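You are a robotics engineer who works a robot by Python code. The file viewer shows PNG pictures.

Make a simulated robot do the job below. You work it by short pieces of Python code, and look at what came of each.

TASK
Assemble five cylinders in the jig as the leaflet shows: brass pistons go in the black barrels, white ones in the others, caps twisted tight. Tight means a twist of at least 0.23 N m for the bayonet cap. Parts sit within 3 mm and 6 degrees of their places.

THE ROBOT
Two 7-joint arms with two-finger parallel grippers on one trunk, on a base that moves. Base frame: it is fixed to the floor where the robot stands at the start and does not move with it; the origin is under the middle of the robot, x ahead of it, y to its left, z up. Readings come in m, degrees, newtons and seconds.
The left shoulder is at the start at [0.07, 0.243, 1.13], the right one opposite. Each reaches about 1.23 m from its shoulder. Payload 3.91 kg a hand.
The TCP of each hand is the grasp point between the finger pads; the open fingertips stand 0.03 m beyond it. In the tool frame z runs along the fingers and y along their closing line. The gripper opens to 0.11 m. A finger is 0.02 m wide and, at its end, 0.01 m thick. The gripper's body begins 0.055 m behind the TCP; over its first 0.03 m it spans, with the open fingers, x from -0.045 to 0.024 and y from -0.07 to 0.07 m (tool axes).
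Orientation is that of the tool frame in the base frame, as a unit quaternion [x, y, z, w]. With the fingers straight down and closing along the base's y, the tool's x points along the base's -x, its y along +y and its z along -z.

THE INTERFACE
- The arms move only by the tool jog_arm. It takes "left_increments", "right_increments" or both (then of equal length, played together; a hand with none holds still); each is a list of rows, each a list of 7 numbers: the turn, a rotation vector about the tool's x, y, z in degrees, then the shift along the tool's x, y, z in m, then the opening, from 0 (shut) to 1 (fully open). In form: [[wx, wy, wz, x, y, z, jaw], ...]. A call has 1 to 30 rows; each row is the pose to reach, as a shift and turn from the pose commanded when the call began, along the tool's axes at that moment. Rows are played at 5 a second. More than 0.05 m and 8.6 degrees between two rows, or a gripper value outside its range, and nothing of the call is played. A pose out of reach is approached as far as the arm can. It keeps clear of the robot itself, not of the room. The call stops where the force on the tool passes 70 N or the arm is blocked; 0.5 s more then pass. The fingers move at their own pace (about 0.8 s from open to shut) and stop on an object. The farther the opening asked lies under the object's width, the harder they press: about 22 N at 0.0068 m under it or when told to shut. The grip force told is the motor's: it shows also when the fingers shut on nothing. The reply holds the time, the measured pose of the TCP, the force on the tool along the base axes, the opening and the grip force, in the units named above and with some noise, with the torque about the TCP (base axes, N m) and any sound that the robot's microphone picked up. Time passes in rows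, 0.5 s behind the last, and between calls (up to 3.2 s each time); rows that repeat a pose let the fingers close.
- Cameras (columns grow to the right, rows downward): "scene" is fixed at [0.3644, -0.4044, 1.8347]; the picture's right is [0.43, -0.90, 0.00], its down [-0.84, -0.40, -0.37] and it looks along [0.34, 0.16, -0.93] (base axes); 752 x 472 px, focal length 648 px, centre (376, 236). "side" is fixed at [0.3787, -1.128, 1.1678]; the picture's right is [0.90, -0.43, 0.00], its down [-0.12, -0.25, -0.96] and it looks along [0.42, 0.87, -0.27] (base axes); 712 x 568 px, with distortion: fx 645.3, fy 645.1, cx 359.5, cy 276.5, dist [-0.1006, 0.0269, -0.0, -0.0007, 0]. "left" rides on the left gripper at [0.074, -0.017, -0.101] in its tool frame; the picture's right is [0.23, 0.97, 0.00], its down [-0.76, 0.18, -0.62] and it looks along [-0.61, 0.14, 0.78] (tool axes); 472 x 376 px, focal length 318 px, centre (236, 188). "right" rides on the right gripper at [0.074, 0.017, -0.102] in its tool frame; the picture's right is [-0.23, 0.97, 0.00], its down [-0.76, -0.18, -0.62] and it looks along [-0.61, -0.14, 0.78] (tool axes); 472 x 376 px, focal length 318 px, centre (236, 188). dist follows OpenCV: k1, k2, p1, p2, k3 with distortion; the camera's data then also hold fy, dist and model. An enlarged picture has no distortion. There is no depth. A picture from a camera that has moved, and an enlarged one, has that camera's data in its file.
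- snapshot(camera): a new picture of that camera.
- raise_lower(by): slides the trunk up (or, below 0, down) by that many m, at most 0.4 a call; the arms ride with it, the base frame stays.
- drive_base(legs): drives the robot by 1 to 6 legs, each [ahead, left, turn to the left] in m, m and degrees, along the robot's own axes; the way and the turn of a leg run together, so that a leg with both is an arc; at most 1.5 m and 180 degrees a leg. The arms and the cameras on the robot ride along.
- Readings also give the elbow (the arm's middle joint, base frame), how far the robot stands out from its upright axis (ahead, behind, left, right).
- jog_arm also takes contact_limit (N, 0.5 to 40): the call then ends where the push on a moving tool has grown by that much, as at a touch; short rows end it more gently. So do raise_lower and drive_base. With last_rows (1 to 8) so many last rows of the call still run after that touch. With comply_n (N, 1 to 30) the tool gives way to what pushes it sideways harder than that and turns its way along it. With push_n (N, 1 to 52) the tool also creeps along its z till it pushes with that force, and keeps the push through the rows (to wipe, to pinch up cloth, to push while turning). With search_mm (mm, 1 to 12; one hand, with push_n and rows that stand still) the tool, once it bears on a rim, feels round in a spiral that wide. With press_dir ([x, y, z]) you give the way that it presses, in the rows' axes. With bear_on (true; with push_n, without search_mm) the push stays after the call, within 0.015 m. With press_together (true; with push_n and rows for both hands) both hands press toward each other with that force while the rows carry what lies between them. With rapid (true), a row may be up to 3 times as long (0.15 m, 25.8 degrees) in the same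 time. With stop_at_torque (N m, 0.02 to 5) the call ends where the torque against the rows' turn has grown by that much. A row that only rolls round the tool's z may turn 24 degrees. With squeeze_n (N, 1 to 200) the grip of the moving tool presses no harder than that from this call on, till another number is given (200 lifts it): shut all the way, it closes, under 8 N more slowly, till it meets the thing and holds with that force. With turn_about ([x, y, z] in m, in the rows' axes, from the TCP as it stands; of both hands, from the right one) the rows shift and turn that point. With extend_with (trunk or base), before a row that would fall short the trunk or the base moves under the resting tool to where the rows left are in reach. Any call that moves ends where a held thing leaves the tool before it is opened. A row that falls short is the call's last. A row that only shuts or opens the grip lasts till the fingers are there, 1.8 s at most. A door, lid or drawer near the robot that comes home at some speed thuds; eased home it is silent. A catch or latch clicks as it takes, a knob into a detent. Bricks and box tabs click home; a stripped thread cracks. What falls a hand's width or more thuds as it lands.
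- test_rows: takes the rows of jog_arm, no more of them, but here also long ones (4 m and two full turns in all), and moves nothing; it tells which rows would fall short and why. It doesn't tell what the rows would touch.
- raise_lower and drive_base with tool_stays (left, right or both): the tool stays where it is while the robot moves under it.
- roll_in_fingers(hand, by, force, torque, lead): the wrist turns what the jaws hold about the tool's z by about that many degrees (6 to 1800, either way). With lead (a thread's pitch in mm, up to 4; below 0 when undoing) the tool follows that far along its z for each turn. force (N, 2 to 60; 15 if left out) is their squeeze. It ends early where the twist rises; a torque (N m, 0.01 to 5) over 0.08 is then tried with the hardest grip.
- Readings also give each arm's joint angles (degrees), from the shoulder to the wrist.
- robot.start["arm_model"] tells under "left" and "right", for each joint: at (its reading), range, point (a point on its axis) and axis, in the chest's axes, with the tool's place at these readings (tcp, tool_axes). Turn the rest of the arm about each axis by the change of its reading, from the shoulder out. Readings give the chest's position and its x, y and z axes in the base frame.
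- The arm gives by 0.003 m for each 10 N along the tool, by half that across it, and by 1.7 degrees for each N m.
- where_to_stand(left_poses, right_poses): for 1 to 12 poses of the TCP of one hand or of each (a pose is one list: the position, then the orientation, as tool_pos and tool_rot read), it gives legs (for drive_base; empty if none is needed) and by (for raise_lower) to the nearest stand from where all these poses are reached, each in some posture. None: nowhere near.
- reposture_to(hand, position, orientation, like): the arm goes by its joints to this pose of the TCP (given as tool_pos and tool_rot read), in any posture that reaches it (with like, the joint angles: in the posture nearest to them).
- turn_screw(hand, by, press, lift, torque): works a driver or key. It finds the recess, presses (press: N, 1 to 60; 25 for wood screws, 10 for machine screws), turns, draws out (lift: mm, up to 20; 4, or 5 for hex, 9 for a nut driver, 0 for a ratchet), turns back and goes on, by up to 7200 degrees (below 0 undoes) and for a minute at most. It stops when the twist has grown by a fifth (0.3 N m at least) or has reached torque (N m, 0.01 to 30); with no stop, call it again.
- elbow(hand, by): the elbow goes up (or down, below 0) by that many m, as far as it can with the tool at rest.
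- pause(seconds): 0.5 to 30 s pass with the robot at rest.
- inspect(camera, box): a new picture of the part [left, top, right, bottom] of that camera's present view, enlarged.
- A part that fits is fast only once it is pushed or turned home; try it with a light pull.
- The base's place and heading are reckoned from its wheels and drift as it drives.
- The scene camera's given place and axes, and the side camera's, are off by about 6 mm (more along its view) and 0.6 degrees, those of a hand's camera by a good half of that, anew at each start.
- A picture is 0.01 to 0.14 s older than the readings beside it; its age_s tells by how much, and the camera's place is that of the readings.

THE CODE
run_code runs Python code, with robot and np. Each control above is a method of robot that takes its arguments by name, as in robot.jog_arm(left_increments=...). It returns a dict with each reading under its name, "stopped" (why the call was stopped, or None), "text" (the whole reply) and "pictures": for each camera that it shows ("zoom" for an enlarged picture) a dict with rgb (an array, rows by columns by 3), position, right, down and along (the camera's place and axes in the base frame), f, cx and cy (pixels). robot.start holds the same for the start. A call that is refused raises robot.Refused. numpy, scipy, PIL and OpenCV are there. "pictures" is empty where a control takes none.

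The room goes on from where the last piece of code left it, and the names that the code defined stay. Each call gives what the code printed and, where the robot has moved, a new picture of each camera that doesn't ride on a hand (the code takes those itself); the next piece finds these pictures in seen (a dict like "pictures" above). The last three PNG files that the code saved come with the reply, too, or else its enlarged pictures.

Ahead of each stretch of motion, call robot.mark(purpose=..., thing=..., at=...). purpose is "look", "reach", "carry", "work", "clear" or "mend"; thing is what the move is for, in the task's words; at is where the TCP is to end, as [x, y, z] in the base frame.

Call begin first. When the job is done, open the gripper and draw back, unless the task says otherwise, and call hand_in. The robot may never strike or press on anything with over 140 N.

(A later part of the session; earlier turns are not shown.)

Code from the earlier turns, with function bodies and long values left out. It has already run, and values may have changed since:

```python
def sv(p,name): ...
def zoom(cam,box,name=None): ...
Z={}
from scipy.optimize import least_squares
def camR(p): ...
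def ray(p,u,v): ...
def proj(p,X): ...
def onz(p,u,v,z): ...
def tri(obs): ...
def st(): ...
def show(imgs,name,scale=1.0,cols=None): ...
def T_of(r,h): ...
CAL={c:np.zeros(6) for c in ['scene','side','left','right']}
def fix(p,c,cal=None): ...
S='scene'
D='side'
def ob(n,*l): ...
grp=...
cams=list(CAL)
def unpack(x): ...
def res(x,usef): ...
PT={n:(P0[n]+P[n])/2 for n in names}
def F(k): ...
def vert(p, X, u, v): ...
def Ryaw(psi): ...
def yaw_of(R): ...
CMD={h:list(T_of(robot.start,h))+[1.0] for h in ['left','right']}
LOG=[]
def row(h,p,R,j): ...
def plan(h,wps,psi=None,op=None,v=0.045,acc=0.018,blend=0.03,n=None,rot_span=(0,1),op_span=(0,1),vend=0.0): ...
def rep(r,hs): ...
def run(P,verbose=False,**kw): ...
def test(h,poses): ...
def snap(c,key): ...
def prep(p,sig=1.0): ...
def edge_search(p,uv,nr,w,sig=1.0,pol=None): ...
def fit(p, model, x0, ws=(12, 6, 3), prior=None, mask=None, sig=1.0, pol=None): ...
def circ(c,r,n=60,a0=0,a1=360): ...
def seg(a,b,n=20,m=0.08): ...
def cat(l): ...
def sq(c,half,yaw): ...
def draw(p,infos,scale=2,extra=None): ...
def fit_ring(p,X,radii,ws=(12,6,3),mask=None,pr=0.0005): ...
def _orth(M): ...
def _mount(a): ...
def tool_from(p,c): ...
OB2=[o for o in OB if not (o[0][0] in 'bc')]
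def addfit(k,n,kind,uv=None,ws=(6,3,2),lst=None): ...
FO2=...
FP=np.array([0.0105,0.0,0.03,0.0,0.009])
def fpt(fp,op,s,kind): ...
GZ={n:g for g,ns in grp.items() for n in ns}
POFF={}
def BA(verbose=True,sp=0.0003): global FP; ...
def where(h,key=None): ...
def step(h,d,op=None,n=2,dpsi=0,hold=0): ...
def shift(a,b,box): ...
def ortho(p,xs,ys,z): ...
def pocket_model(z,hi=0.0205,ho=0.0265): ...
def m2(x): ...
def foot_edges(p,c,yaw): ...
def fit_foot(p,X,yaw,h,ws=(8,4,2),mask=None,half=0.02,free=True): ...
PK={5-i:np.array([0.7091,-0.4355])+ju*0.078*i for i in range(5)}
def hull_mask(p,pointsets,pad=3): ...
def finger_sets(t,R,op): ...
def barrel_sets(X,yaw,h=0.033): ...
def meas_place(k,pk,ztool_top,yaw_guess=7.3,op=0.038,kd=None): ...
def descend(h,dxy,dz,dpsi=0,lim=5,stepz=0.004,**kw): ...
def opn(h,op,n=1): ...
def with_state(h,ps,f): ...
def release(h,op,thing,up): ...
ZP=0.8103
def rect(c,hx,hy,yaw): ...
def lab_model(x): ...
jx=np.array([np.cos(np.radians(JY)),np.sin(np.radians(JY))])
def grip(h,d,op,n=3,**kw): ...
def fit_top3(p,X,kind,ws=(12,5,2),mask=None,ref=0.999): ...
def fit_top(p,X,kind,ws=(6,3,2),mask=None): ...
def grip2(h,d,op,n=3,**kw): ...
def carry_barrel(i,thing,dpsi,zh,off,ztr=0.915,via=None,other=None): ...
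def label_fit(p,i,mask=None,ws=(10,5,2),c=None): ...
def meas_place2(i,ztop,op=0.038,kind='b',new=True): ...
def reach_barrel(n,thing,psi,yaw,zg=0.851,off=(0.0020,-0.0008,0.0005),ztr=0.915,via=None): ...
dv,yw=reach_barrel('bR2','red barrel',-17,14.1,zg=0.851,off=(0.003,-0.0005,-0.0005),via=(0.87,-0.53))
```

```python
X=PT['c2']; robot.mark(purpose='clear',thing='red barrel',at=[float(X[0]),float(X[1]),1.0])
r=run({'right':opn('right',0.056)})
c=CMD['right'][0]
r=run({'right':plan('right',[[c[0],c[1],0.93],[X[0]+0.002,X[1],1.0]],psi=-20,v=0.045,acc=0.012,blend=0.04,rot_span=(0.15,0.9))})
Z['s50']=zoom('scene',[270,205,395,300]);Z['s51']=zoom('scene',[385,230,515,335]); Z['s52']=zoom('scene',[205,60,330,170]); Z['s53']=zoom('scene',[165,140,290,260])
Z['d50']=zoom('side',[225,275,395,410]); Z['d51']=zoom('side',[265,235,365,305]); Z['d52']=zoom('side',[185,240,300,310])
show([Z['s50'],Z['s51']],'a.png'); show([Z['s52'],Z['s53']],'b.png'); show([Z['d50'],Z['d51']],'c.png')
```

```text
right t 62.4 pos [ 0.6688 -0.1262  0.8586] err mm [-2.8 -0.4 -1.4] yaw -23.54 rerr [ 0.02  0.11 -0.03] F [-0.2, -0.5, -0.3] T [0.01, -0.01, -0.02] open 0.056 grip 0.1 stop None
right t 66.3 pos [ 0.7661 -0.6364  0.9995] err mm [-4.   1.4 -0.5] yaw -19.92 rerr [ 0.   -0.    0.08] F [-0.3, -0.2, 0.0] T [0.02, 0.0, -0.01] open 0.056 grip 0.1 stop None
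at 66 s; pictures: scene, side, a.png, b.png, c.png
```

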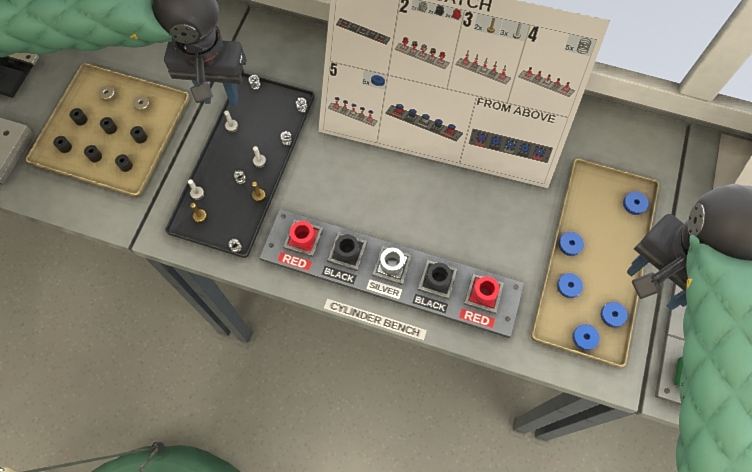

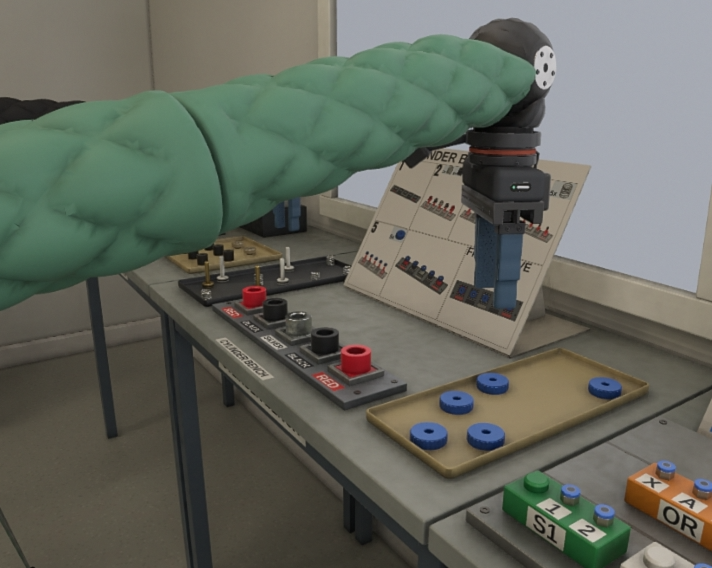

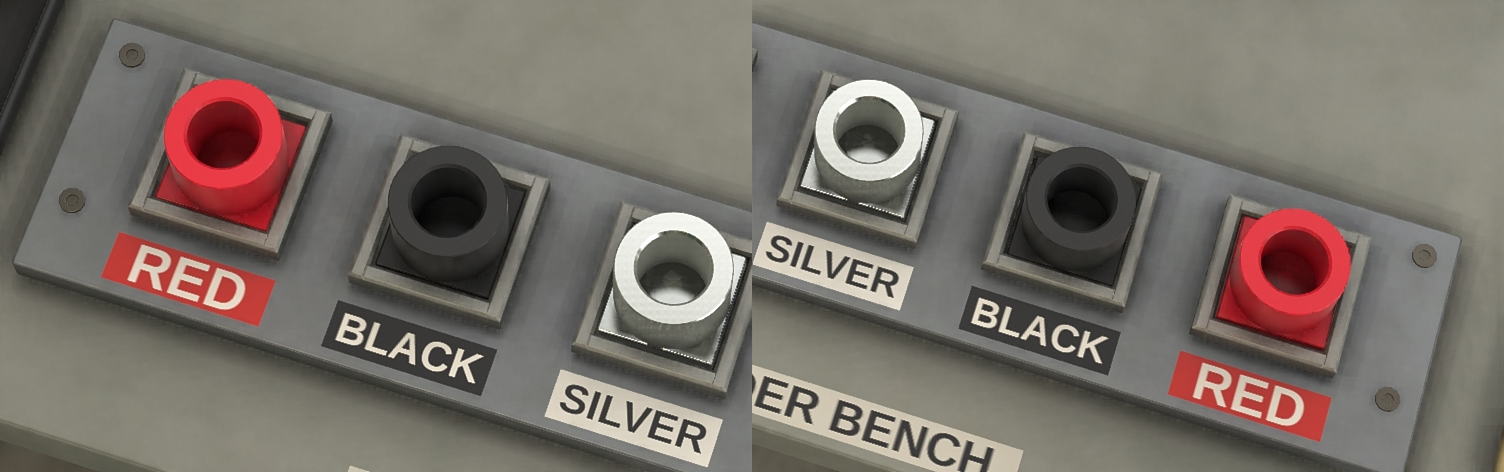

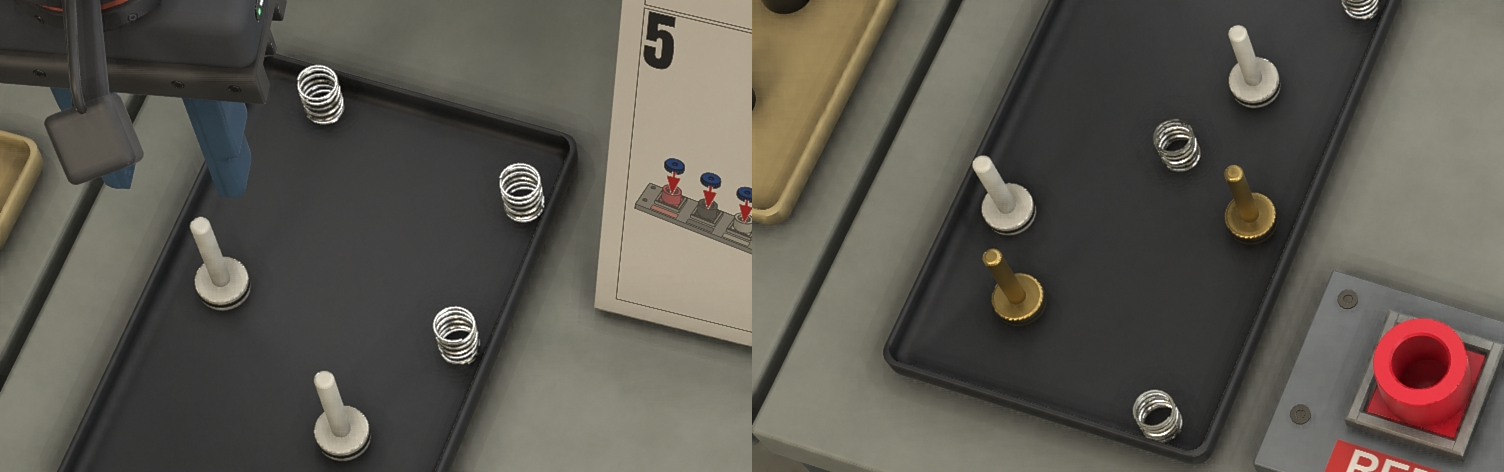

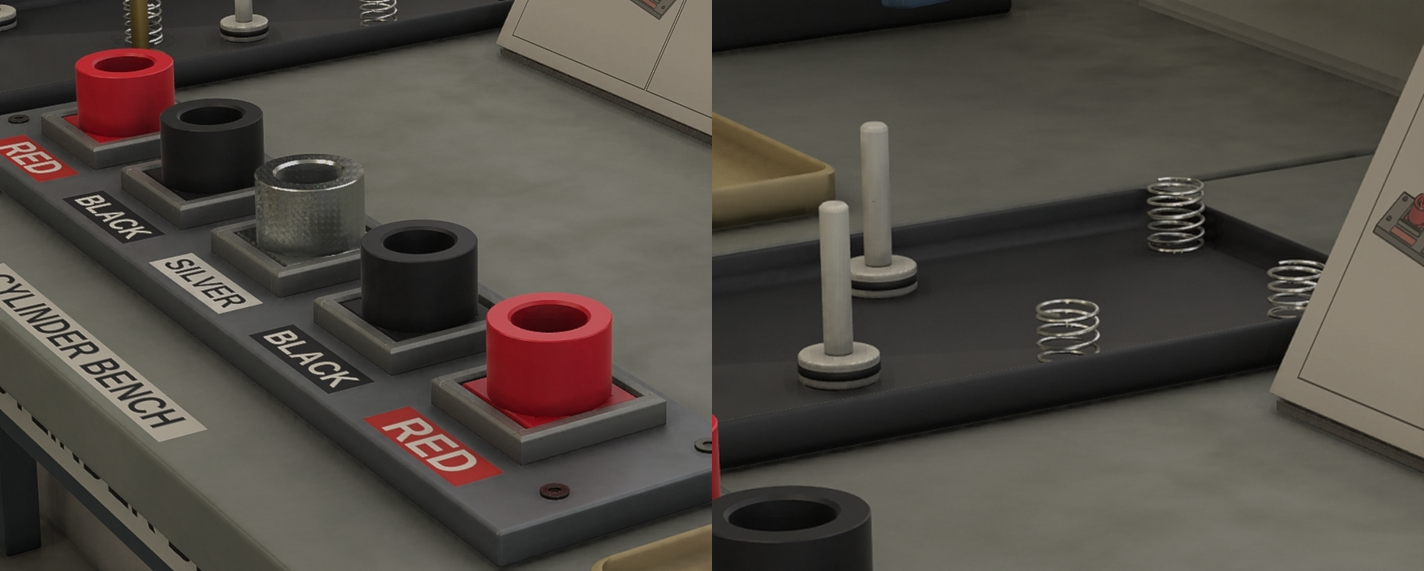

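```python
BC={}
for i,k in [(1,'s50'),(2,'s50'),(3,'s51'),(4,'s51'),(5,'s51')]:
    kind='s' if i==3 else 'b'
    Xs,sc,I=fit_top(F(k),np.r_[PK[i],0.8433],kind,ws=(5,3,2)); Xd,sc2,I2=fit_top(F('d50'),np.r_[PK[i],0.8433],kind,ws=(5,3,2))
    X,e=tri([(F(k),*proj(F(k),Xs)[0]),(F('d50'),*proj(F('d50'),Xd)[0])]); BC[i]=X; print(i,X,(X[:2]-PK[i])*1000,np.round(np.array(e)*1000,2),I['frac'],I2['frac'])
def vis_arc(p,c,r,back):
    d=np.array(c)[:2]-p['position'][:2]; a=np.degrees(np.arctan2(d[1],d[0])); return a
def fit_circle(p,X,r,ws=(6,3,2),arc=None,mask=None,pr=0.03,pol=None):
    a=vis_arc(p,X,r,0); z=X[2]; a0,a1=(0,360) if arc is None else (a+arc[0],a+arc[1])
    x,I=fit(p,lambda x: circ([x[0],x[1],z],r*x[2],72,a0,a1),[X[0],X[1],1.0],ws,prior=[.05,.05,pr],mask=mask,pol=None if pol is None else np.full(72,pol))
    return np.array([x[0],x[1],z]),r*x[2],I
ZH=0.8092
o=[]; PH={}
for k,ns in {'l31':['pW3'],'l1':['pW2','pW3'],'s52':['pW2','pW3'],'s53':['pW1','pB1','pB2','pW2'],'d51':['pW2','pW3'],'d3':['pW1','pB1']}.items():
    p=F(k); Is=[]
    for n in ns:
        Xh,rh,I=fit_circle(p,np.r_[PT[n][:2],ZH],0.0112,ws=(16,8,3) if k=='l31' else (4,2),arc=(35,325)); Xt,rt,I2=fit_circle(p,PT[n]-[0,0,0.0008],0.004,ws=(16,8,3) if k=='l31' else (3,2),arc=(-100,100),pr=0.01)
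        PH[k,n]=(proj(p,Xh)[0],proj(p,Xt)[0]); Is+=[I,I2]
        print(k,n,'head',np.round((Xh-PT[n])[:2]*1000,2),'%.2f'%(rh*1000),'%.2f'%I['frac'],'top',np.round((Xt-PT[n])[:2]*1000,2),'%.2f'%(rt*1000),'%.2f'%I2['frac'])
    o.append(draw(p,Is,1))
show(o,'a.png',cols=3)
```

```text
1 [ 0.6694 -0.1264  0.8429] [-0.0423 -0.3954] [0.04 0.04] 0.95 0.9357142857142857
2 [ 0.6797 -0.2038  0.8431] [ 0.3464 -0.4217] [0.02 0.02] 0.7553956834532374 0.9785714285714285
3 [ 0.6903 -0.28    0.8431] [0.9901 0.7817] [0.01 0.01] 0.9 0.9285714285714286
4 [ 0.6993 -0.3588  0.8433] [ 0.0901 -0.6458] [0.01 0.01] 0.7985611510791367 0.9285714285714286
5 [ 0.7101 -0.4359  0.8435] [ 0.9942 -0.419 ] [0. 0.] 0.9928571428571429 1.0
l31 pW3 head [ 0.42 -0.9 ] 11.24 1.00 top [ 0.96 -0.6 ] 4.02 1.00
l1 pW2 head [-0.17  0.21] 11.13 1.00 top [0.03 0.33] 3.99 1.00
l1 pW3 head [0.07 0.49] 11.20 1.00 top [0.6  1.02] 4.00 1.00
s52 pW2 head [-0.55 -0.74] 11.29 1.00 top [ 0.04 -0.28] 4.00 1.00
s52 pW3 head [-0.4  -0.63] 11.32 1.00 top [0.32 0.12] 4.01 1.00
s53 pW1 head [-0.5  -0.54] 11.30 1.00 top [-0.05 -0.06] 4.01 1.00
s53 pB1 head [-0.03  0.13] 11.08 1.00 top [0.13 0.49] 3.82 1.00
s53 pB2 head [-0.16 -0.3 ] 11.15 1.00 top [ 0.12 -0.03] 3.81 1.00
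s53 pW2 head [-0.46 -0.73] 11.29 1.00 top [ 0.06 -0.29] 4.00 1.00
d51 pW2 head [-0.32 -0.89] 11.14 1.00 top [1.   3.03] 3.35 0.92
d51 pW3 head [-0.62 -0.86] 11.51 0.93 top [1.24 3.08] 3.30 0.96
d3 pW1 head [-0.29 -0.67] 11.17 1.00 top [0.67 3.06] 3.51 0.94
d3 pB1 head [-0.05 -0.71] 11.14 0.89 top [0.86 4.42] 3.05 0.92
at 66 s; pictures: none, as the robot has not moved
```

```python
cam_of=lambda k:{'r':'right','l':'left','s':S,'d':D}[k[0]]
OB2=[o for o in OB2 if not (o[0][0]=='p' and o[1]!=D) and o[0]!='sp3']
for (k,n),(uh,ut) in PH.items():
    OB2.append((n+'@h',cam_of(k),Z[k],*uh))
    if k[0]!='d': OB2.append((n+'@t',cam_of(k),Z[k],*ut))
for n in grp['p']: GZ[n+'@h']='h'; GZ[n+'@t']='t'; PT[n+'@h']=np.r_[PT[n][:2],0.808]; PT[n+'@t']=PT[n]-[0,0,0.0008]
for i,k in [(1,'s50'),(2,'s50'),(3,'s51'),(4,'s51'),(5,'s51')]:
    n='B%d'%i; GZ[n]='B'; PT[n]=BC[i].copy()
    for kk in (k,'d50'): OB2.append((n,cam_of(kk),Z[kk],*proj(F(kk),BC[i])[0]))
# labels seen by scene and right cameras
for i in range(1,6): GZ['L%d'%i]='L'; PT['L%d'%i]=np.r_[PK[i]-0.0415*jx,ZP]
def addlab(k,i,ws=(5,3,2)):
    p=F(k); pk,jy,I=label_fit(p,i,ws=ws); a=np.radians(jy); X=np.r_[pk-0.0415*np.array([np.cos(a),np.sin(a)]),I['z']]
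    OB2.append(('L%d'%i,cam_of(k),Z[k],*proj(p,X)[0])); print(k,i,X,I['frac'],I['ok'].sum())
for k,i in [('s40',1),('s40',2),('s41',3),('s41',4),('s41',5),('r2',5),('d50',2),('d50',3),('d50',4),('d50',5)]: addlab(k,i)
Z['r60']=Z['rC']; addlab('r60',1,ws=(8,4,2))
FO2+=[('left',Z['l33'],'left',Z['l33'],.034,-1,'n',235/1.6,83/1.6),('left',Z['l33'],'left',Z['l33'],.034,1,'n',590/1.6,163/1.6),('left',Z['l33'],'left',Z['l33'],.034,1,'f',531/1.6,321/1.6)]
def BA(verbose=True,sp=0.0007):
    global FP
    ns=sorted({o[0] for o in OB2}); gs=sorted({GZ[n] for n in ns}); bs=sorted({n.split('@')[0] for n in ns}); bi={b:i for i,b in enumerate(bs)}
    key=lambda p: tuple(float(a) for a in np.round(p['position'],4))
    views=sorted({key(o[2]) for o in OB2 if o[1] in ('left','right')})
    i0=24+5; i1=i0+len(gs); i2=i1+2*len(bs)
    def un(x):
        cal={c:x[6*i:6*i+6] for i,c in enumerate(cams)}; z=dict(zip(gs,x[i0:i1])); xy=x[i1:i2].reshape(-1,2)
        return cal,x[24:29],{n:np.r_[xy[bi[n.split('@')[0]]],z[GZ[n]]] for n in ns},dict(zip(views,x[i2:].reshape(-1,6)))
    byp={}
    for j,o in enumerate(OB2): byp.setdefault(id(o[2]),[]).append(j)
    def f(x):
        cal,fp,P,off=un(x); r=np.zeros((len(OB2),2))
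        for js in byp.values():
            c,p=OB2[js[0]][1:3]; hand=c in ('left','right'); q=fix(p,c,cal[c]+(off[key(p)] if hand else 0))
            X=np.array([P[OB2[j][0]] for j in js]); dep=(X-q['position'])@q['along']
            sg=np.hypot(0.4,(0.00012 if hand else 0.0003)*p['f']/dep)
            r[js]=(proj(q,X)-np.array([OB2[j][3:5] for j in js]))/sg[:,None]
        r=list(r.ravel())
        for c,p,h,ph,op,s,kind,u,v in FO2:
            t,R=tool_from(ph,h); r+=list((proj(fix(p,c,cal[c]),t+R@fpt(fp,op,s,kind))[0]-[u,v])/(2.5 if c==h else 5))
        for c in cams:
            k=1 if c in (S,D) else 0.6
            r+=list(cal[c]/(k*np.array([.004,.004,.008,.007,.007,.007])))
        r+=list((fp-[.01,0,.03,0,.01])/[.001,.0005,.001,.001,.002]); r+=list((x[i2:].reshape(-1,6)/[sp,sp,sp,.001,.001,.001]).ravel())
        return np.array(r)
    x=np.r_[np.concatenate([CAL[c] for c in cams]),FP,[np.mean([PT[n][2] for n in ns if GZ[n]==g]) for g in gs],np.array([PT[[n for n in ns if n.split('@')[0]==b][0]][:2] for b in bs]).ravel(),np.zeros(6*len(views))]
    s=least_squares(f,x,x_scale=1e-3,loss='soft_l1',f_scale=2,max_nfev=15); cal,FP,P,off=un(s.x)
    sd=np.sqrt(np.diag(np.linalg.inv(s.jac.T@s.jac)))
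    for c in cams: CAL[c]=cal[c].copy()
    PT.update(P); POFF.update(off)
    print('cost',s.cost,len(s.fun),'finger',FP*1000,'sd',sd[24:29]*1000)
    for i,c in enumerate(cams): print(c,np.round(cal[c][:3]*1000,2),np.round(np.degrees(cal[c][3:]),2),'sd',np.round(sd[6*i:6*i+3]*1000,2),np.round(np.degrees(sd[6*i+3:6*i+6]),2))
    print({g:(round(float(s.x[i0+i]),4),round(float(sd[i0+i])*1000,2)) for i,g in enumerate(gs)})
    rr=s.fun[:2*len(OB2)].reshape(-1,2)
    for o,e in zip(OB2,rr):
        if np.abs(e).max()>2.5: print('big',o[0],o[1],o[2]['f'],np.round(e,1))
    if verbose:
        print('finger res',np.round(s.fun[2*len(OB2):2*len(OB2)+2*len(FO2)],1))
        for n in ns:
            if '@' not in n: print(n,P[n],end='; ')
        for v in views: print(v,np.round(off[v]*1000,2))
CAL_OLD={c:CAL[c].copy() for c in cams}; FP_OLD=FP.copy(); PT_OLD=dict(PT)
BA()
```

```text
s40 1 [ 0.6282 -0.131   0.81  ] 1.0 88
s40 2 [ 0.6382 -0.2085  0.8099] 1.0 88
s41 3 [ 0.6468 -0.2865  0.8148] 1.0 88
s41 4 [ 0.6582 -0.3634  0.8099] 1.0 88
s41 5 [ 0.6683 -0.4409  0.8095] 1.0 88
r2 5 [ 0.6686 -0.4407  0.8099] 1.0 88
d50 2 [ 0.6388 -0.2063  0.8094] 1.0 88
d50 3 [ 0.6473 -0.2886  0.8115] 1.0 88
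d50 4 [ 0.659  -0.3609  0.8094] 1.0 88
d50 5 [ 0.6685 -0.4397  0.8101] 1.0 88
r60 1 [ 0.6289 -0.1294  0.8103] 1.0 76
cost 24.35233173983896 267 finger [ 9.8063  0.0216 30.0853  0.7556  9.4989] sd [0.1092 0.4596 0.921  0.2215 1.4748]
scene [1.04 1.22 7.7 ] [0.46 0.07 0.05] sd [2.36 2.82 1.77] [0.15 0.12 0.07]
side [-1.63 -0.26 -0.69] [ 0.56 -0.35 -0.11] sd [1.16 1.31 1.79] [0.06 0.07 0.05]
left [-0.92  4.4   7.57] [0.11 0.11 0.22] sd [0.43 0.78 1.  ] [0.16 0.14 0.11]
right [-0.05  1.52  3.34] [ 0.06 -0.21  0.13] sd [0.46 0.76 0.98] [0.13 0.14 0.09]
{'B': (0.8431, 1.11), 'L': (0.8103, 1.11), 'b': (0.8351, 1.09), 'c': (0.8144, 1.09), 'h': (0.8093, 1.19), 'p': (0.8516, 1.18), 'scr': (0.8111, 1.1), 't': (0.8517, 1.2)}
finger res [ 0.5 -0.2  0.4  0.5  0.   0.3 -0.4 -1.5 -0.3 -0.1  0.1  0.5 -0.2 -0.  -0.  -0.2 -0.6  0.2  0.2  1.1  0.   0.1  0.6  0.2 -1.3 -0.  -1.3 -0.1 -0.1 -0.4  0.1
 -0.5  0.3  1. ]
B1 [ 0.67   -0.1259  0.8431]; B2 [ 0.6802 -0.2032  0.8431]; B3 [ 0.6907 -0.2794  0.8431]; B4 [ 0.6996 -0.3582  0.8431]; B5 [ 0.7104 -0.4354  0.8431]; L1 [ 0.6288 -0.1302  0.8103]; L2 [ 0.6386 -0.2079  0.8103]; L3 [ 0.6485 -0.2853  0.8103]; L4 [ 0.6584 -0.3628  0.8103]; L5 [ 0.6683 -0.4402  0.8103]; bK1 [ 0.9119 -0.5411  0.8351]; bK2 [ 0.9197 -0.6091  0.8351]; bR1 [ 0.7232 -0.553   0.8351]; bR2 [ 0.9943 -0.555   0.8351]; bS [ 0.8576 -0.5892  0.8351]; c1 [ 0.7138 -0.6084  0.8144]; c2 [ 0.7681 -0.6376  0.8144]; c3 [ 0.784  -0.5581  0.8144]; c4 [ 0.8545 -0.5351  0.8144]; c5 [ 0.9731 -0.6113  0.8144]; pB1 [0.6323 0.0558 0.8516]; pB2 [ 0.7097 -0.0167  0.8516]; pW1 [0.6678 0.082  0.8516]; pW2 [0.7692 0.0146 0.8516]; pW3 [0.8099 0.095  0.8516]; scrA [ 0.6921 -0.0745  0.8111]; scrB [ 0.6366 -0.0814  0.8111]; scrC [ 0.7435 -0.478   0.8111]; scrD [ 0.688  -0.4851  0.8111]; (0.4596, -0.4735, 1.1518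) [ 0.44 -0.13 -0.41 -0.   -0.39  0.05]
(0.6089, -0.0787, 0.9719) [-0.68  0.23 -0.02  0.07  0.19  0.1 ]
(0.6701, -0.4945, 1.0037) [ 0.05 -0.51 -0.09 -0.21  0.11 -0.32]
(0.6981, -0.0508, 1.1397) [-0.25 -0.03  0.12 -0.09  0.2   0.14]
(0.7457, 0.0538, 1.0233) [ 0.44  0.11  0.11  0.13 -0.17 -0.06]
at 66 s; pictures: none, as the robot has not moved
```

```python
p=F('r12'); Xb=PT['bR1']; dirv=(Xb-p['position'])[:2]; dirv/=np.linalg.norm(dirv)
far=np.r_[Xb[:2]+0.012*dirv,0]; print('bore depth',Xb[2]-vert(p,far,337/1.5,387/1.5))
ZH=0.8093
def meas_piston(k,X,ws=(16,8,3),mask=None,zfree=False):
    p=F(k); Xh,rh,I=fit_circle(p,X,0.01122,ws=ws,arc=(35,325),mask=mask)
    if zfree: o=p['position']; Xh=o+(Xh-o)*0.01122/rh
    return Xh,rh,I
t,R=where('left','lA'); Z['lB']=zoom('left',[190,35,290,115])
Xh,rh,I=meas_piston('lB',np.r_[PT['pW3'][:2],ZH]); print(Xh,rh,(Xh-t)*1000)
robot.mark(purpose='reach',thing='white piston',at=[float(Xh[0]),float(Xh[1]),0.867])
tg=CMD['left'][0]+np.r_[Xh[:2]-t[:2],0.867-t[2]]
r=run({'left':plan('left',[[tg[0],tg[1],tg[2]+0.03],tg],op=0.026,v=0.022,acc=0.008,blend=0.012)})
t,R=where('left','lA'); Z['lB']=zoom('left',[170,70,310,182])
Xh,rh,I=meas_piston('lB',np.r_[PT['pW3'][:2],ZH],mask=hull_mask(F('lB'),finger_sets(t,R,0.026))); print(Xh,rh,'in tool',R.T@(Xh-t)*1000)
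Z['dA']=zoom('side',[255,215,335,285]); show([draw(F('lB'),[I],1.5),Z['dA']],'a.png')
```

```text
bore depth 0.026763262689051825
left cam-tool [0.8091 0.0947 0.9226] cmd-t mm [ 0.18  0.6  -2.61] read-t [0.32 1.33 0.49] yaw 19.90 rerr [-0.06 -0.05 -0.1 ]
[0.81   0.0956 0.8093] 0.01124296145204873 [   0.957     0.9263 -113.3121]
left t 67.6 pos [0.8108 0.095  0.8667] err mm [ 0.6 -1.2  2.3] yaw 19.70 rerr [ 0.07  0.25 -0.3 ] F [0.1, -0.3, 0.0] T [-0.02, 0.04, -0.02] open 0.0268 grip 0.0 stop None
left cam-tool [0.8098 0.0947 0.8653] cmd-t mm [ 0.37  1.47 -0.87] read-t [0.96 0.27 1.44] yaw 19.88 rerr [-0.01  0.21 -0.12]
[0.8091 0.0946 0.8093] 0.011248666337437837 in tool [ 0.5765  0.0803 55.9635]
at 68 s; pictures: scene, side, a.png
```

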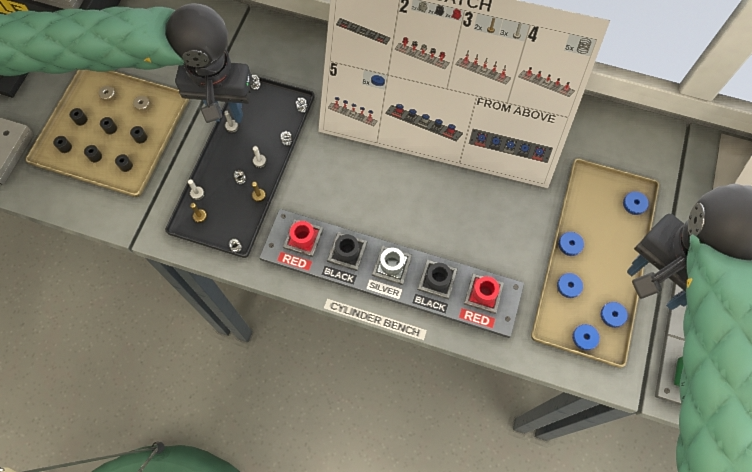

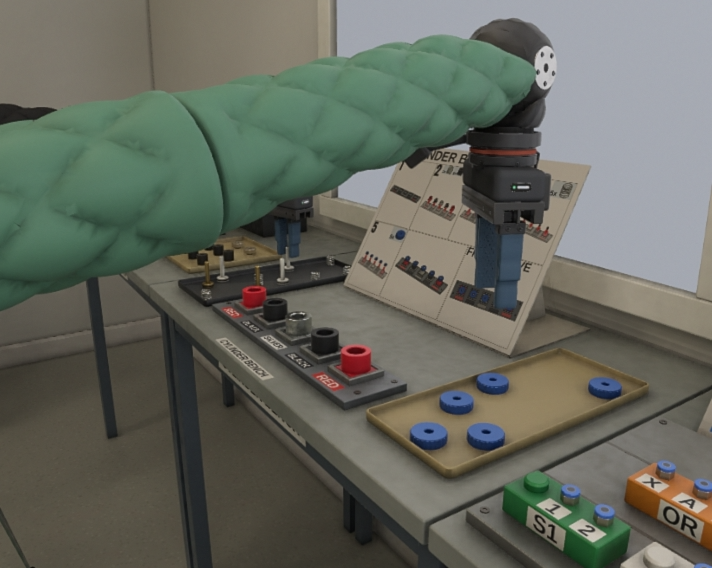

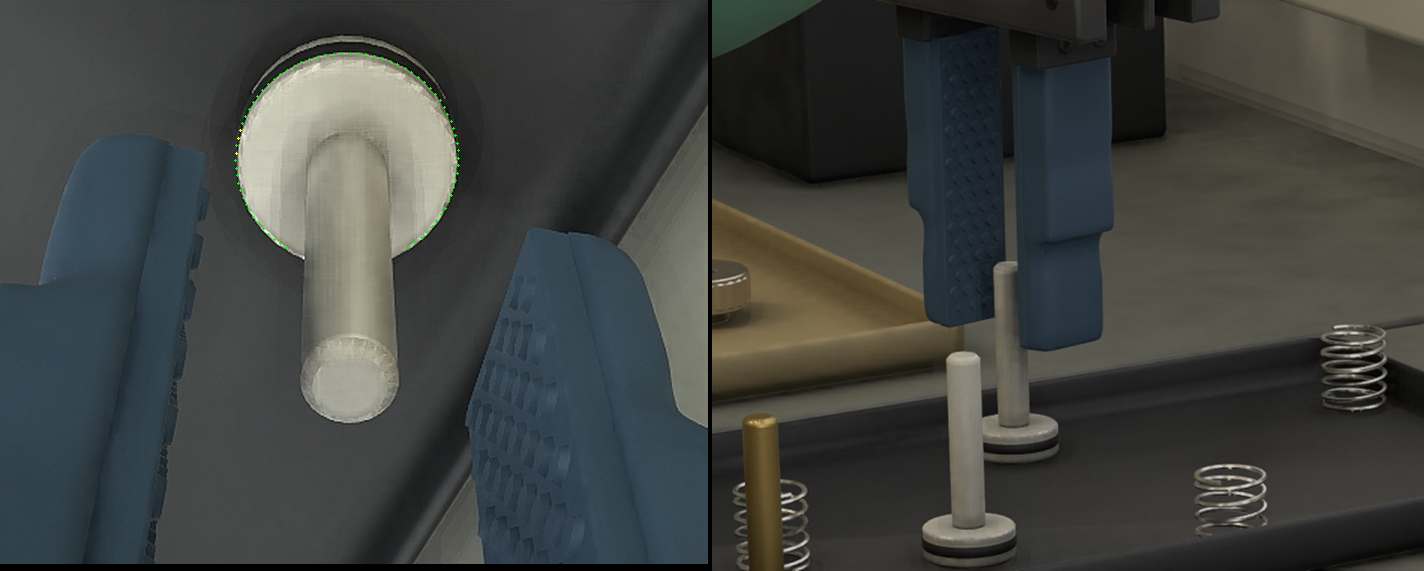

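```python
BC={i:PT['B%d'%i].copy() for i in range(1,6)}
def carryL(i,thing,zh,off,ztr,zend,psi=None,via=None,v=0.042):
    robot.mark(purpose='carry',thing=thing,at=[float(BC[i][0]),float(BC[i][1]),zend])
    c=CMD['left'][0]; tg=np.r_[BC[i][:2],zh]+np.array(off)
    return run({'left':plan('left',[[c[0],c[1],ztr]]+([[*via,ztr]] if via is not None else [])+[[tg[0],tg[1],ztr],tg],psi=psi,v=v,acc=0.012,blend=0.03,rot_span=(0.15,0.85))})
r=grip2('left',[0,0,0],0.0,n=3)
r=carryL(5,'white piston',0.911,[0.0005,0.001,-0.001],0.935,0.880)
t,R=where('left','lA'); Z['lB']=zoom('left',[170,50,310,182]); Z['dA']=zoom('side',[315,300,400,385]); show([Z['lA'],Z['lB']],'a.png',1.8); sv(Z['dA'],'b.png')
```

```text
left t 68.8 pos [0.8102 0.0966 0.866 ] err mm [-0.   0.4  1.6] yaw 19.81 rerr [-0.36  0.05 -0.19] F [0.8, -0.4, 0.3] T [-0.02, 0.0, 0.02] open 0.0065 grip 22.3 stop None
left t 73.1 pos [ 0.7096 -0.432   0.9151] err mm [-1.3  2.4  5.1] yaw 19.70 rerr [-0.47  0.03 -0.3 ] F [0.4, -0.8, 0.0] T [-0.02, -0.02, -0.02] open 0.0065 grip 22.4 stop None
left cam-tool [ 0.7102 -0.4339  0.9161] cmd-t mm [ 0.72 -0.49 -6.15] read-t [-0.6   1.91 -1.05] yaw 19.78 rerr [-0.42  0.05 -0.22]
at 73 s; pictures: scene, side, a.png, b.png
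```

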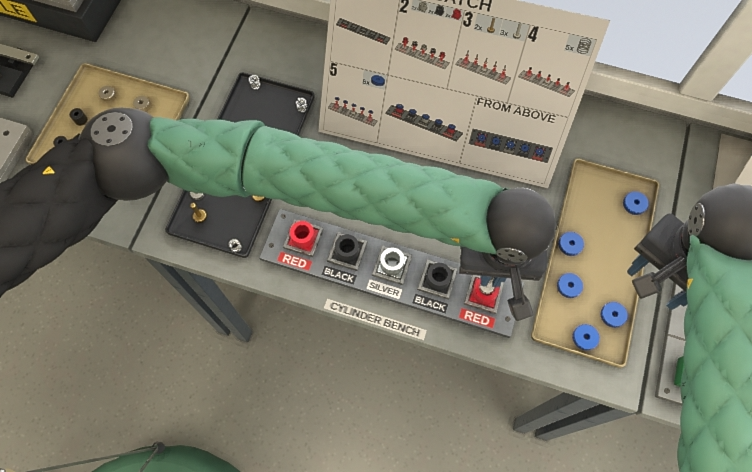

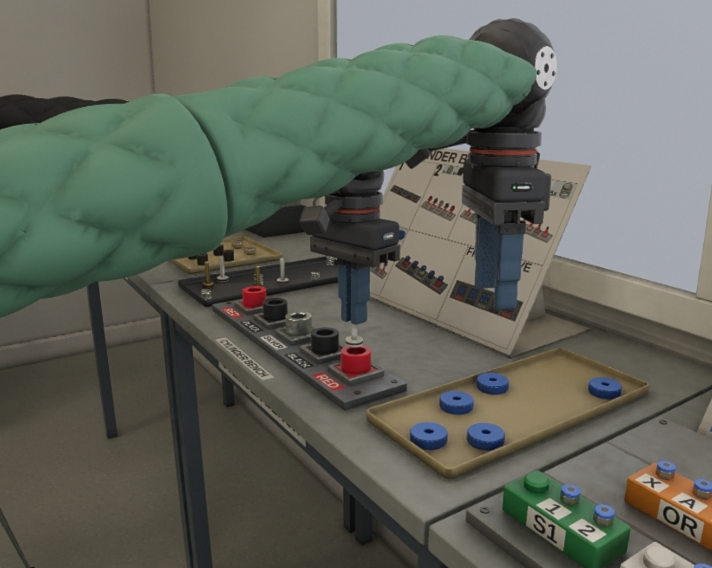

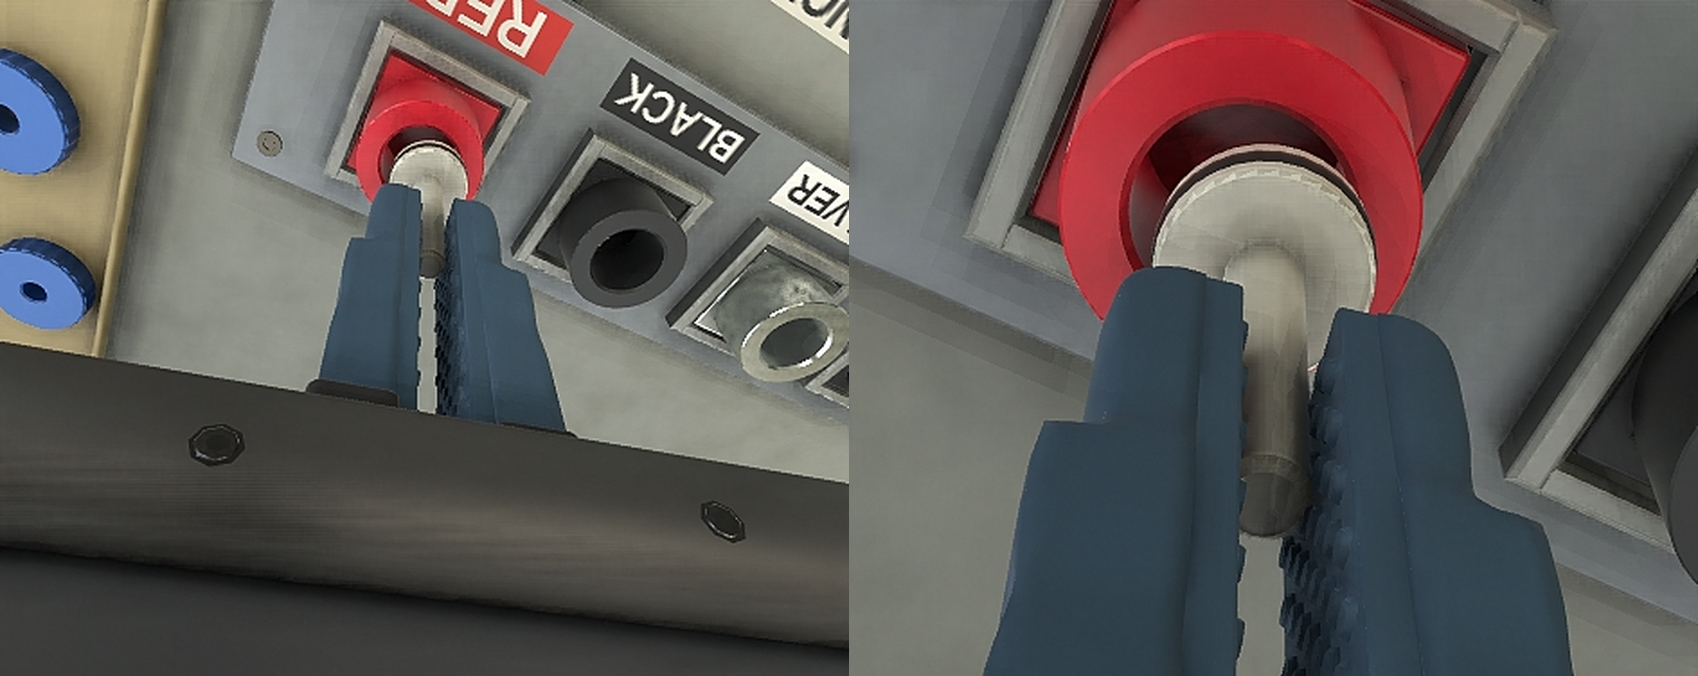

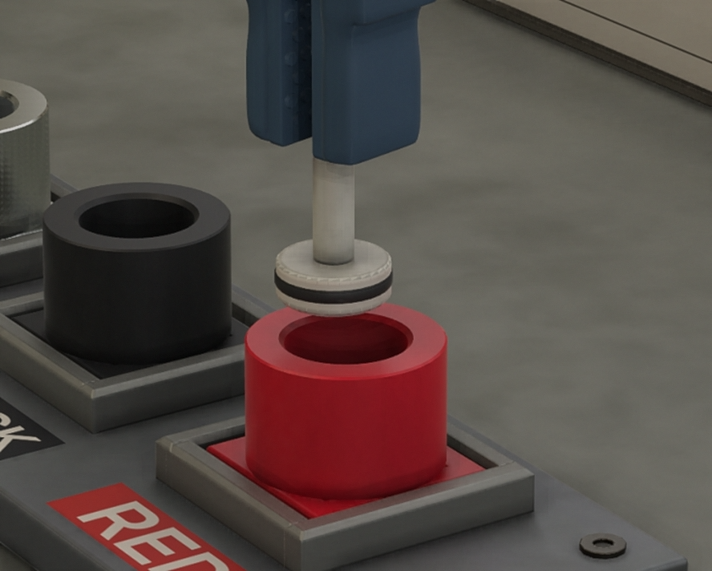

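```python
def piston_sets(Xh,up=np.array([0,0,1.])):
    return [np.vstack([circ(Xh,.0114,24)[0],circ(Xh-up*0.0075,.0114,24)[0]]),np.vstack([circ(Xh,.0042,12)[0],circ(Xh+up*0.043,.0042,12)[0]])]
def side_box(X,w=80,dz=0.01):
    u,v=proj(fix(robot.start['pictures']['side'],D),np.array(X)+[0,0,dz])[0]; return [int(u-w/2),int(v-w*0.4),int(u+w/2),int(v+w*0.4)]
def meas_pis(i,zt,new=True,op=0.0065):
    if new: where('left','lA'); Z['lB']=zoom('left',[170,35,310,160]); Z['dA']=zoom('side',side_box(BC[i]))
    t,R=tool_from(Z['lB'],'left'); p=F('lB'); fs=finger_sets(t,R,op); kind='s' if i==3 else 'b'
    Xh,rh,I1=fit_circle(p,t+R@np.array([0,0,zt]),0.01122,ws=(14,7,3),arc=(70,290),mask=hull_mask(p,fs),pr=0.01,pol=-1); print('head in tool',R.T@(Xh-t)*1000,'r %.2f'%(rh*1000),I1['frac'])
    mk=hull_mask(p,fs+piston_sets(Xh),5)
    Xb,sc,I2=fit_top(p,BC[i],kind,ws=(14,7,3,2),mask=mk); o=p['position']; Xb3=o+(Xb-o)*(0.999 if kind=='b' else 1.002)/sc
    print('barrel',Xb,'scale %.4f'%sc,Xb3,I2['frac'],I2['ok'].sum())
    print('hand: bore-head',(Xb-Xh)[:2]*1000,'by scale',(Xb3-Xh)*1000)
    q=F('dA'); Xd,sc,I3=fit_top(q,BC[i],kind,ws=(6,3,2),mask=hull_mask(q,piston_sets(Xh),4))
    Xp,rp,I4=fit_circle(q,Xh,0.01122,ws=(8,4,2),arc=(-110,110),pr=0.005,mask=hull_mask(q,piston_sets(Xh)[1:],4))
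    los=(Xd-q['position'])[:2]; los/=np.linalg.norm(los); ac=np.array([los[1],-los[0]])
    print('side: across dir',ac,'bore-head across %.2f'%((Xd-Xp)[:2]@ac*1000),'hand says %.2f / %.2f'%((Xb-Xh)[:2]@ac*1000,(Xb3-Xh)[:2]@ac*1000),I3['frac'],I4['frac'])
    show([draw(p,[I1,I2],1.7),draw(q,[I3,I4],1.1)],'a.png'); return Xh,Xb,Xb3
_=meas_pis(5,0.056)
```

```text
left cam-tool [ 0.7102 -0.4339  0.9161] cmd-t mm [ 0.72 -0.49 -6.15] read-t [-0.6   1.91 -1.05] yaw 19.78 rerr [-0.42  0.05 -0.22]
head in tool [ 1.3434 -0.3184 56.0065] r 10.96 0.9322033898305084
barrel [ 0.7128 -0.4358  0.8431] scale 1.0146 [ 0.7119 -0.4363  0.8457] 0.971830985915493 71
hand: bore-head [ 3.7639 -0.7186] by scale [  2.8586  -1.252  -14.4514]
side: across dir [ 0.901  -0.4338] bore-head across 2.34 hand says 3.70 / 3.12 0.7560975609756098 0.9818181818181818
at 73 s; pictures: a.png
```

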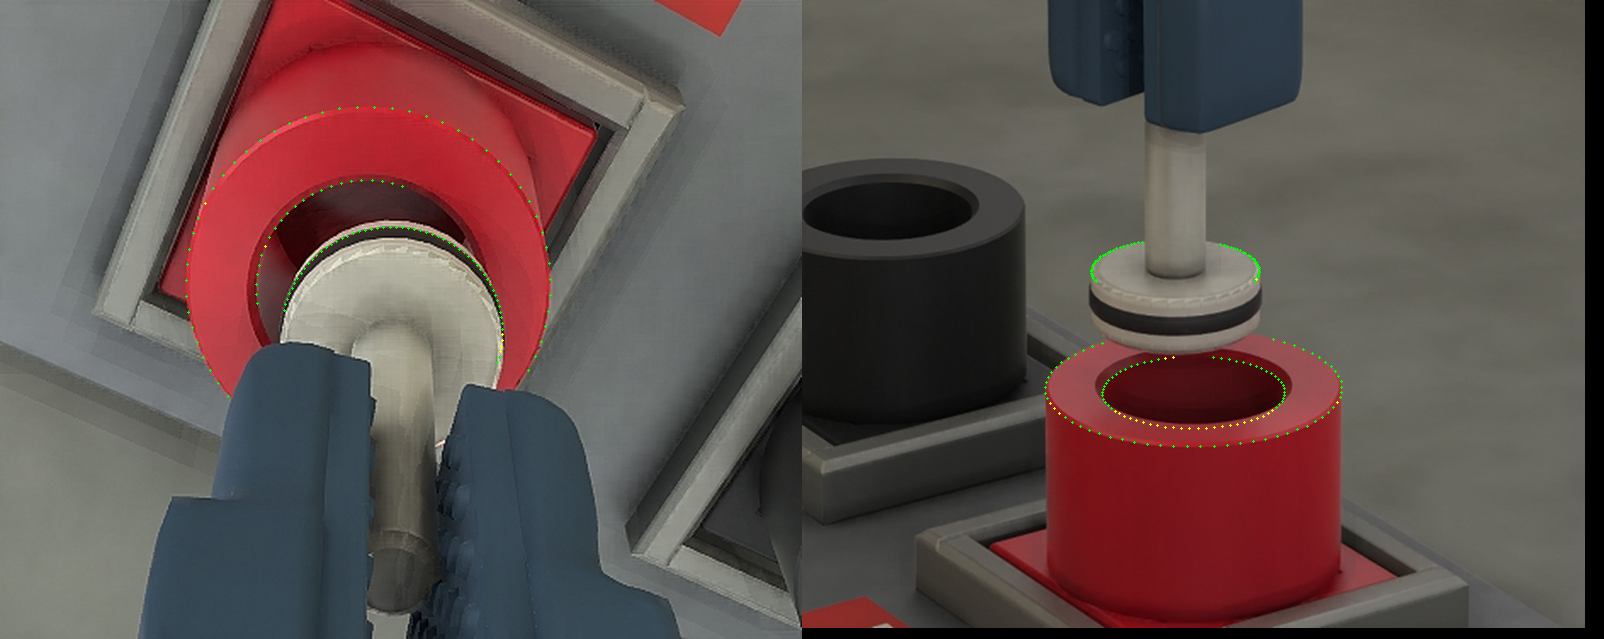

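```python
def fit_head(p,X,mask=None,ws=(14,7,3),arc=(70,290),pr=0.01):
    # outward = bright to dark edge (head top against the O-ring)
    P,T=circ(X,0.011,4); uv=proj(p,P); tg=proj(p,P+T*1e-4)-uv; nr=np.c_[tg[:,1],-tg[:,0]]; out=np.sign(((uv-proj(p,X))*nr).sum(1)[0])
    return fit_circle(p,X,0.01122,ws=ws,arc=arc,mask=mask,pr=pr,pol=-out)
def meas_pis(i,zt,new=True,op=0.0065):
    if new: where('left','lA'); Z['lB']=zoom('left',[170,35,310,160]); Z['dA']=zoom('side',side_box(BC[i]))
    t,R=tool_from(Z['lB'],'left'); p=F('lB'); fs=finger_sets(t,R,op); kind='s' if i==3 else 'b'
    Xh,rh,I1=fit_head(p,t+R@np.array([0,0,zt]),mask=hull_mask(p,fs),arc=(115,245),pr=0.002); print('head in tool',R.T@(Xh-t)*1000,'r %.2f'%(rh*1000),I1['frac'])
    mk=hull_mask(p,fs+piston_sets(Xh),5)
    Xb,sc,I2=fit_top(p,BC[i],kind,ws=(14,7,3,2),mask=mk); o=p['position']; Xb3=o+(Xb-o)*(0.999 if kind=='b' else 1.002)/sc
    print('barrel',Xb,'scale %.4f'%sc,Xb3,I2['frac'],I2['ok'].sum())
    print('hand: bore-head',(Xb-Xh)[:2]*1000,'by scale',(Xb3-Xh)*1000)
    q=F('dA'); Xd,sc,I3=fit_top(q,BC[i],kind,ws=(6,3,2),mask=hull_mask(q,piston_sets(Xh),4))
    Xp,rp,I4=fit_circle(q,Xh,0.01122,ws=(12,6,2),arc=(-110,110),pr=0.005,mask=hull_mask(q,piston_sets(Xh)[1:],4))
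    los=(Xd-q['position'])[:2]; los/=np.linalg.norm(los); ac=np.array([los[1],-los[0]])
    print('side: across dir',ac,'bore-head across %.2f'%((Xd-Xp)[:2]@ac*1000),'hand says %.2f / %.2f'%((Xb-Xh)[:2]@ac*1000,(Xb3-Xh)[:2]@ac*1000),I3['frac'],I4['frac'])
    show([draw(p,[I1,I2],1.7),draw(q,[I3,I4],1.1)],'a.png'); return Xh,Xb,Xb3
_=meas_pis(5,0.056,new=False)
```

```text
head in tool [ 0.2877 -0.0935 56.0016] r 11.01 1.0
barrel [ 0.7128 -0.4358  0.8431] scale 1.0146 [ 0.7119 -0.4363  0.8457] 0.9864864864864865 74
hand: bore-head [ 2.8494 -1.286 ] by scale [  1.9419  -1.8207 -14.445 ]
side: across dir [ 0.901  -0.4338] bore-head across 2.34 hand says 3.13 / 2.54 0.7480314960629921 0.9814814814814815
at 73 s; pictures: a.png
```

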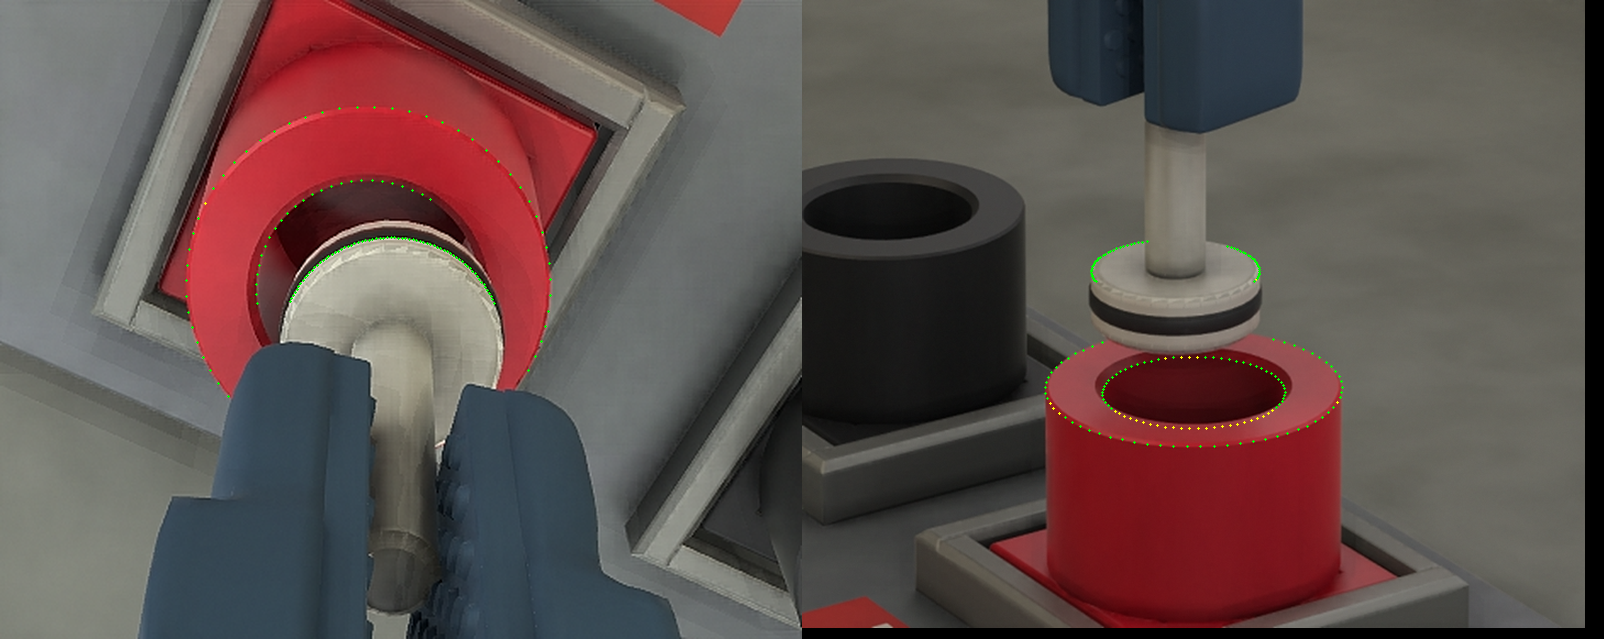

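```python
r=run({'left':step('left',[0.0017,-0.0012,-0.003],n=2)})
print(r['chest position'],r['chest axes'][2],LOG[-2][2]['chest position'],LOG[-2][2]['chest axes'][2],LOG[-3][2]['chest position'],LOG[-3][2]['chest axes'][2])
_=meas_pis(5,0.056)
```

```text
left t 73.8 pos [ 0.712  -0.4331  0.9098] err mm [-0.6  2.5  2.8] yaw 19.92 rerr [-0.36  0.05 -0.08] F [-0.6, -0.4, 0.4] T [-0.01, -0.04, 0.03] open 0.0065 grip 22.1 stop None
[0.0111, -0.0073, 1.1305] [0.0096, -0.007, 0.9999] [0.0112, -0.0071, 1.1305] [0.0097, -0.0069, 0.9999] [0.0111, -0.0032, 1.1272] [0.0097, -0.0029, 0.9999]
left cam-tool [ 0.7126 -0.436   0.9106] cmd-t mm [ 0.06  0.37 -3.58] read-t [-0.55  2.86 -0.78] yaw 19.88 rerr [-0.4   0.03 -0.12]
head in tool [ 0.3078 -0.1053 56.0016] r 11.00 1.0
barrel [ 0.7128 -0.4363  0.8431] scale 1.0087 [ 0.7122 -0.4366  0.8447] 0.9705882352941176 68
hand: bore-head [0.4905 0.2648] by scale [-0.0566 -0.0875 -9.9062]
side: across dir [ 0.901  -0.4338] bore-head across -0.17 hand says 0.33 / -0.01 0.71 0.8679245283018868
at 74 s; pictures: scene, side, a.png
```

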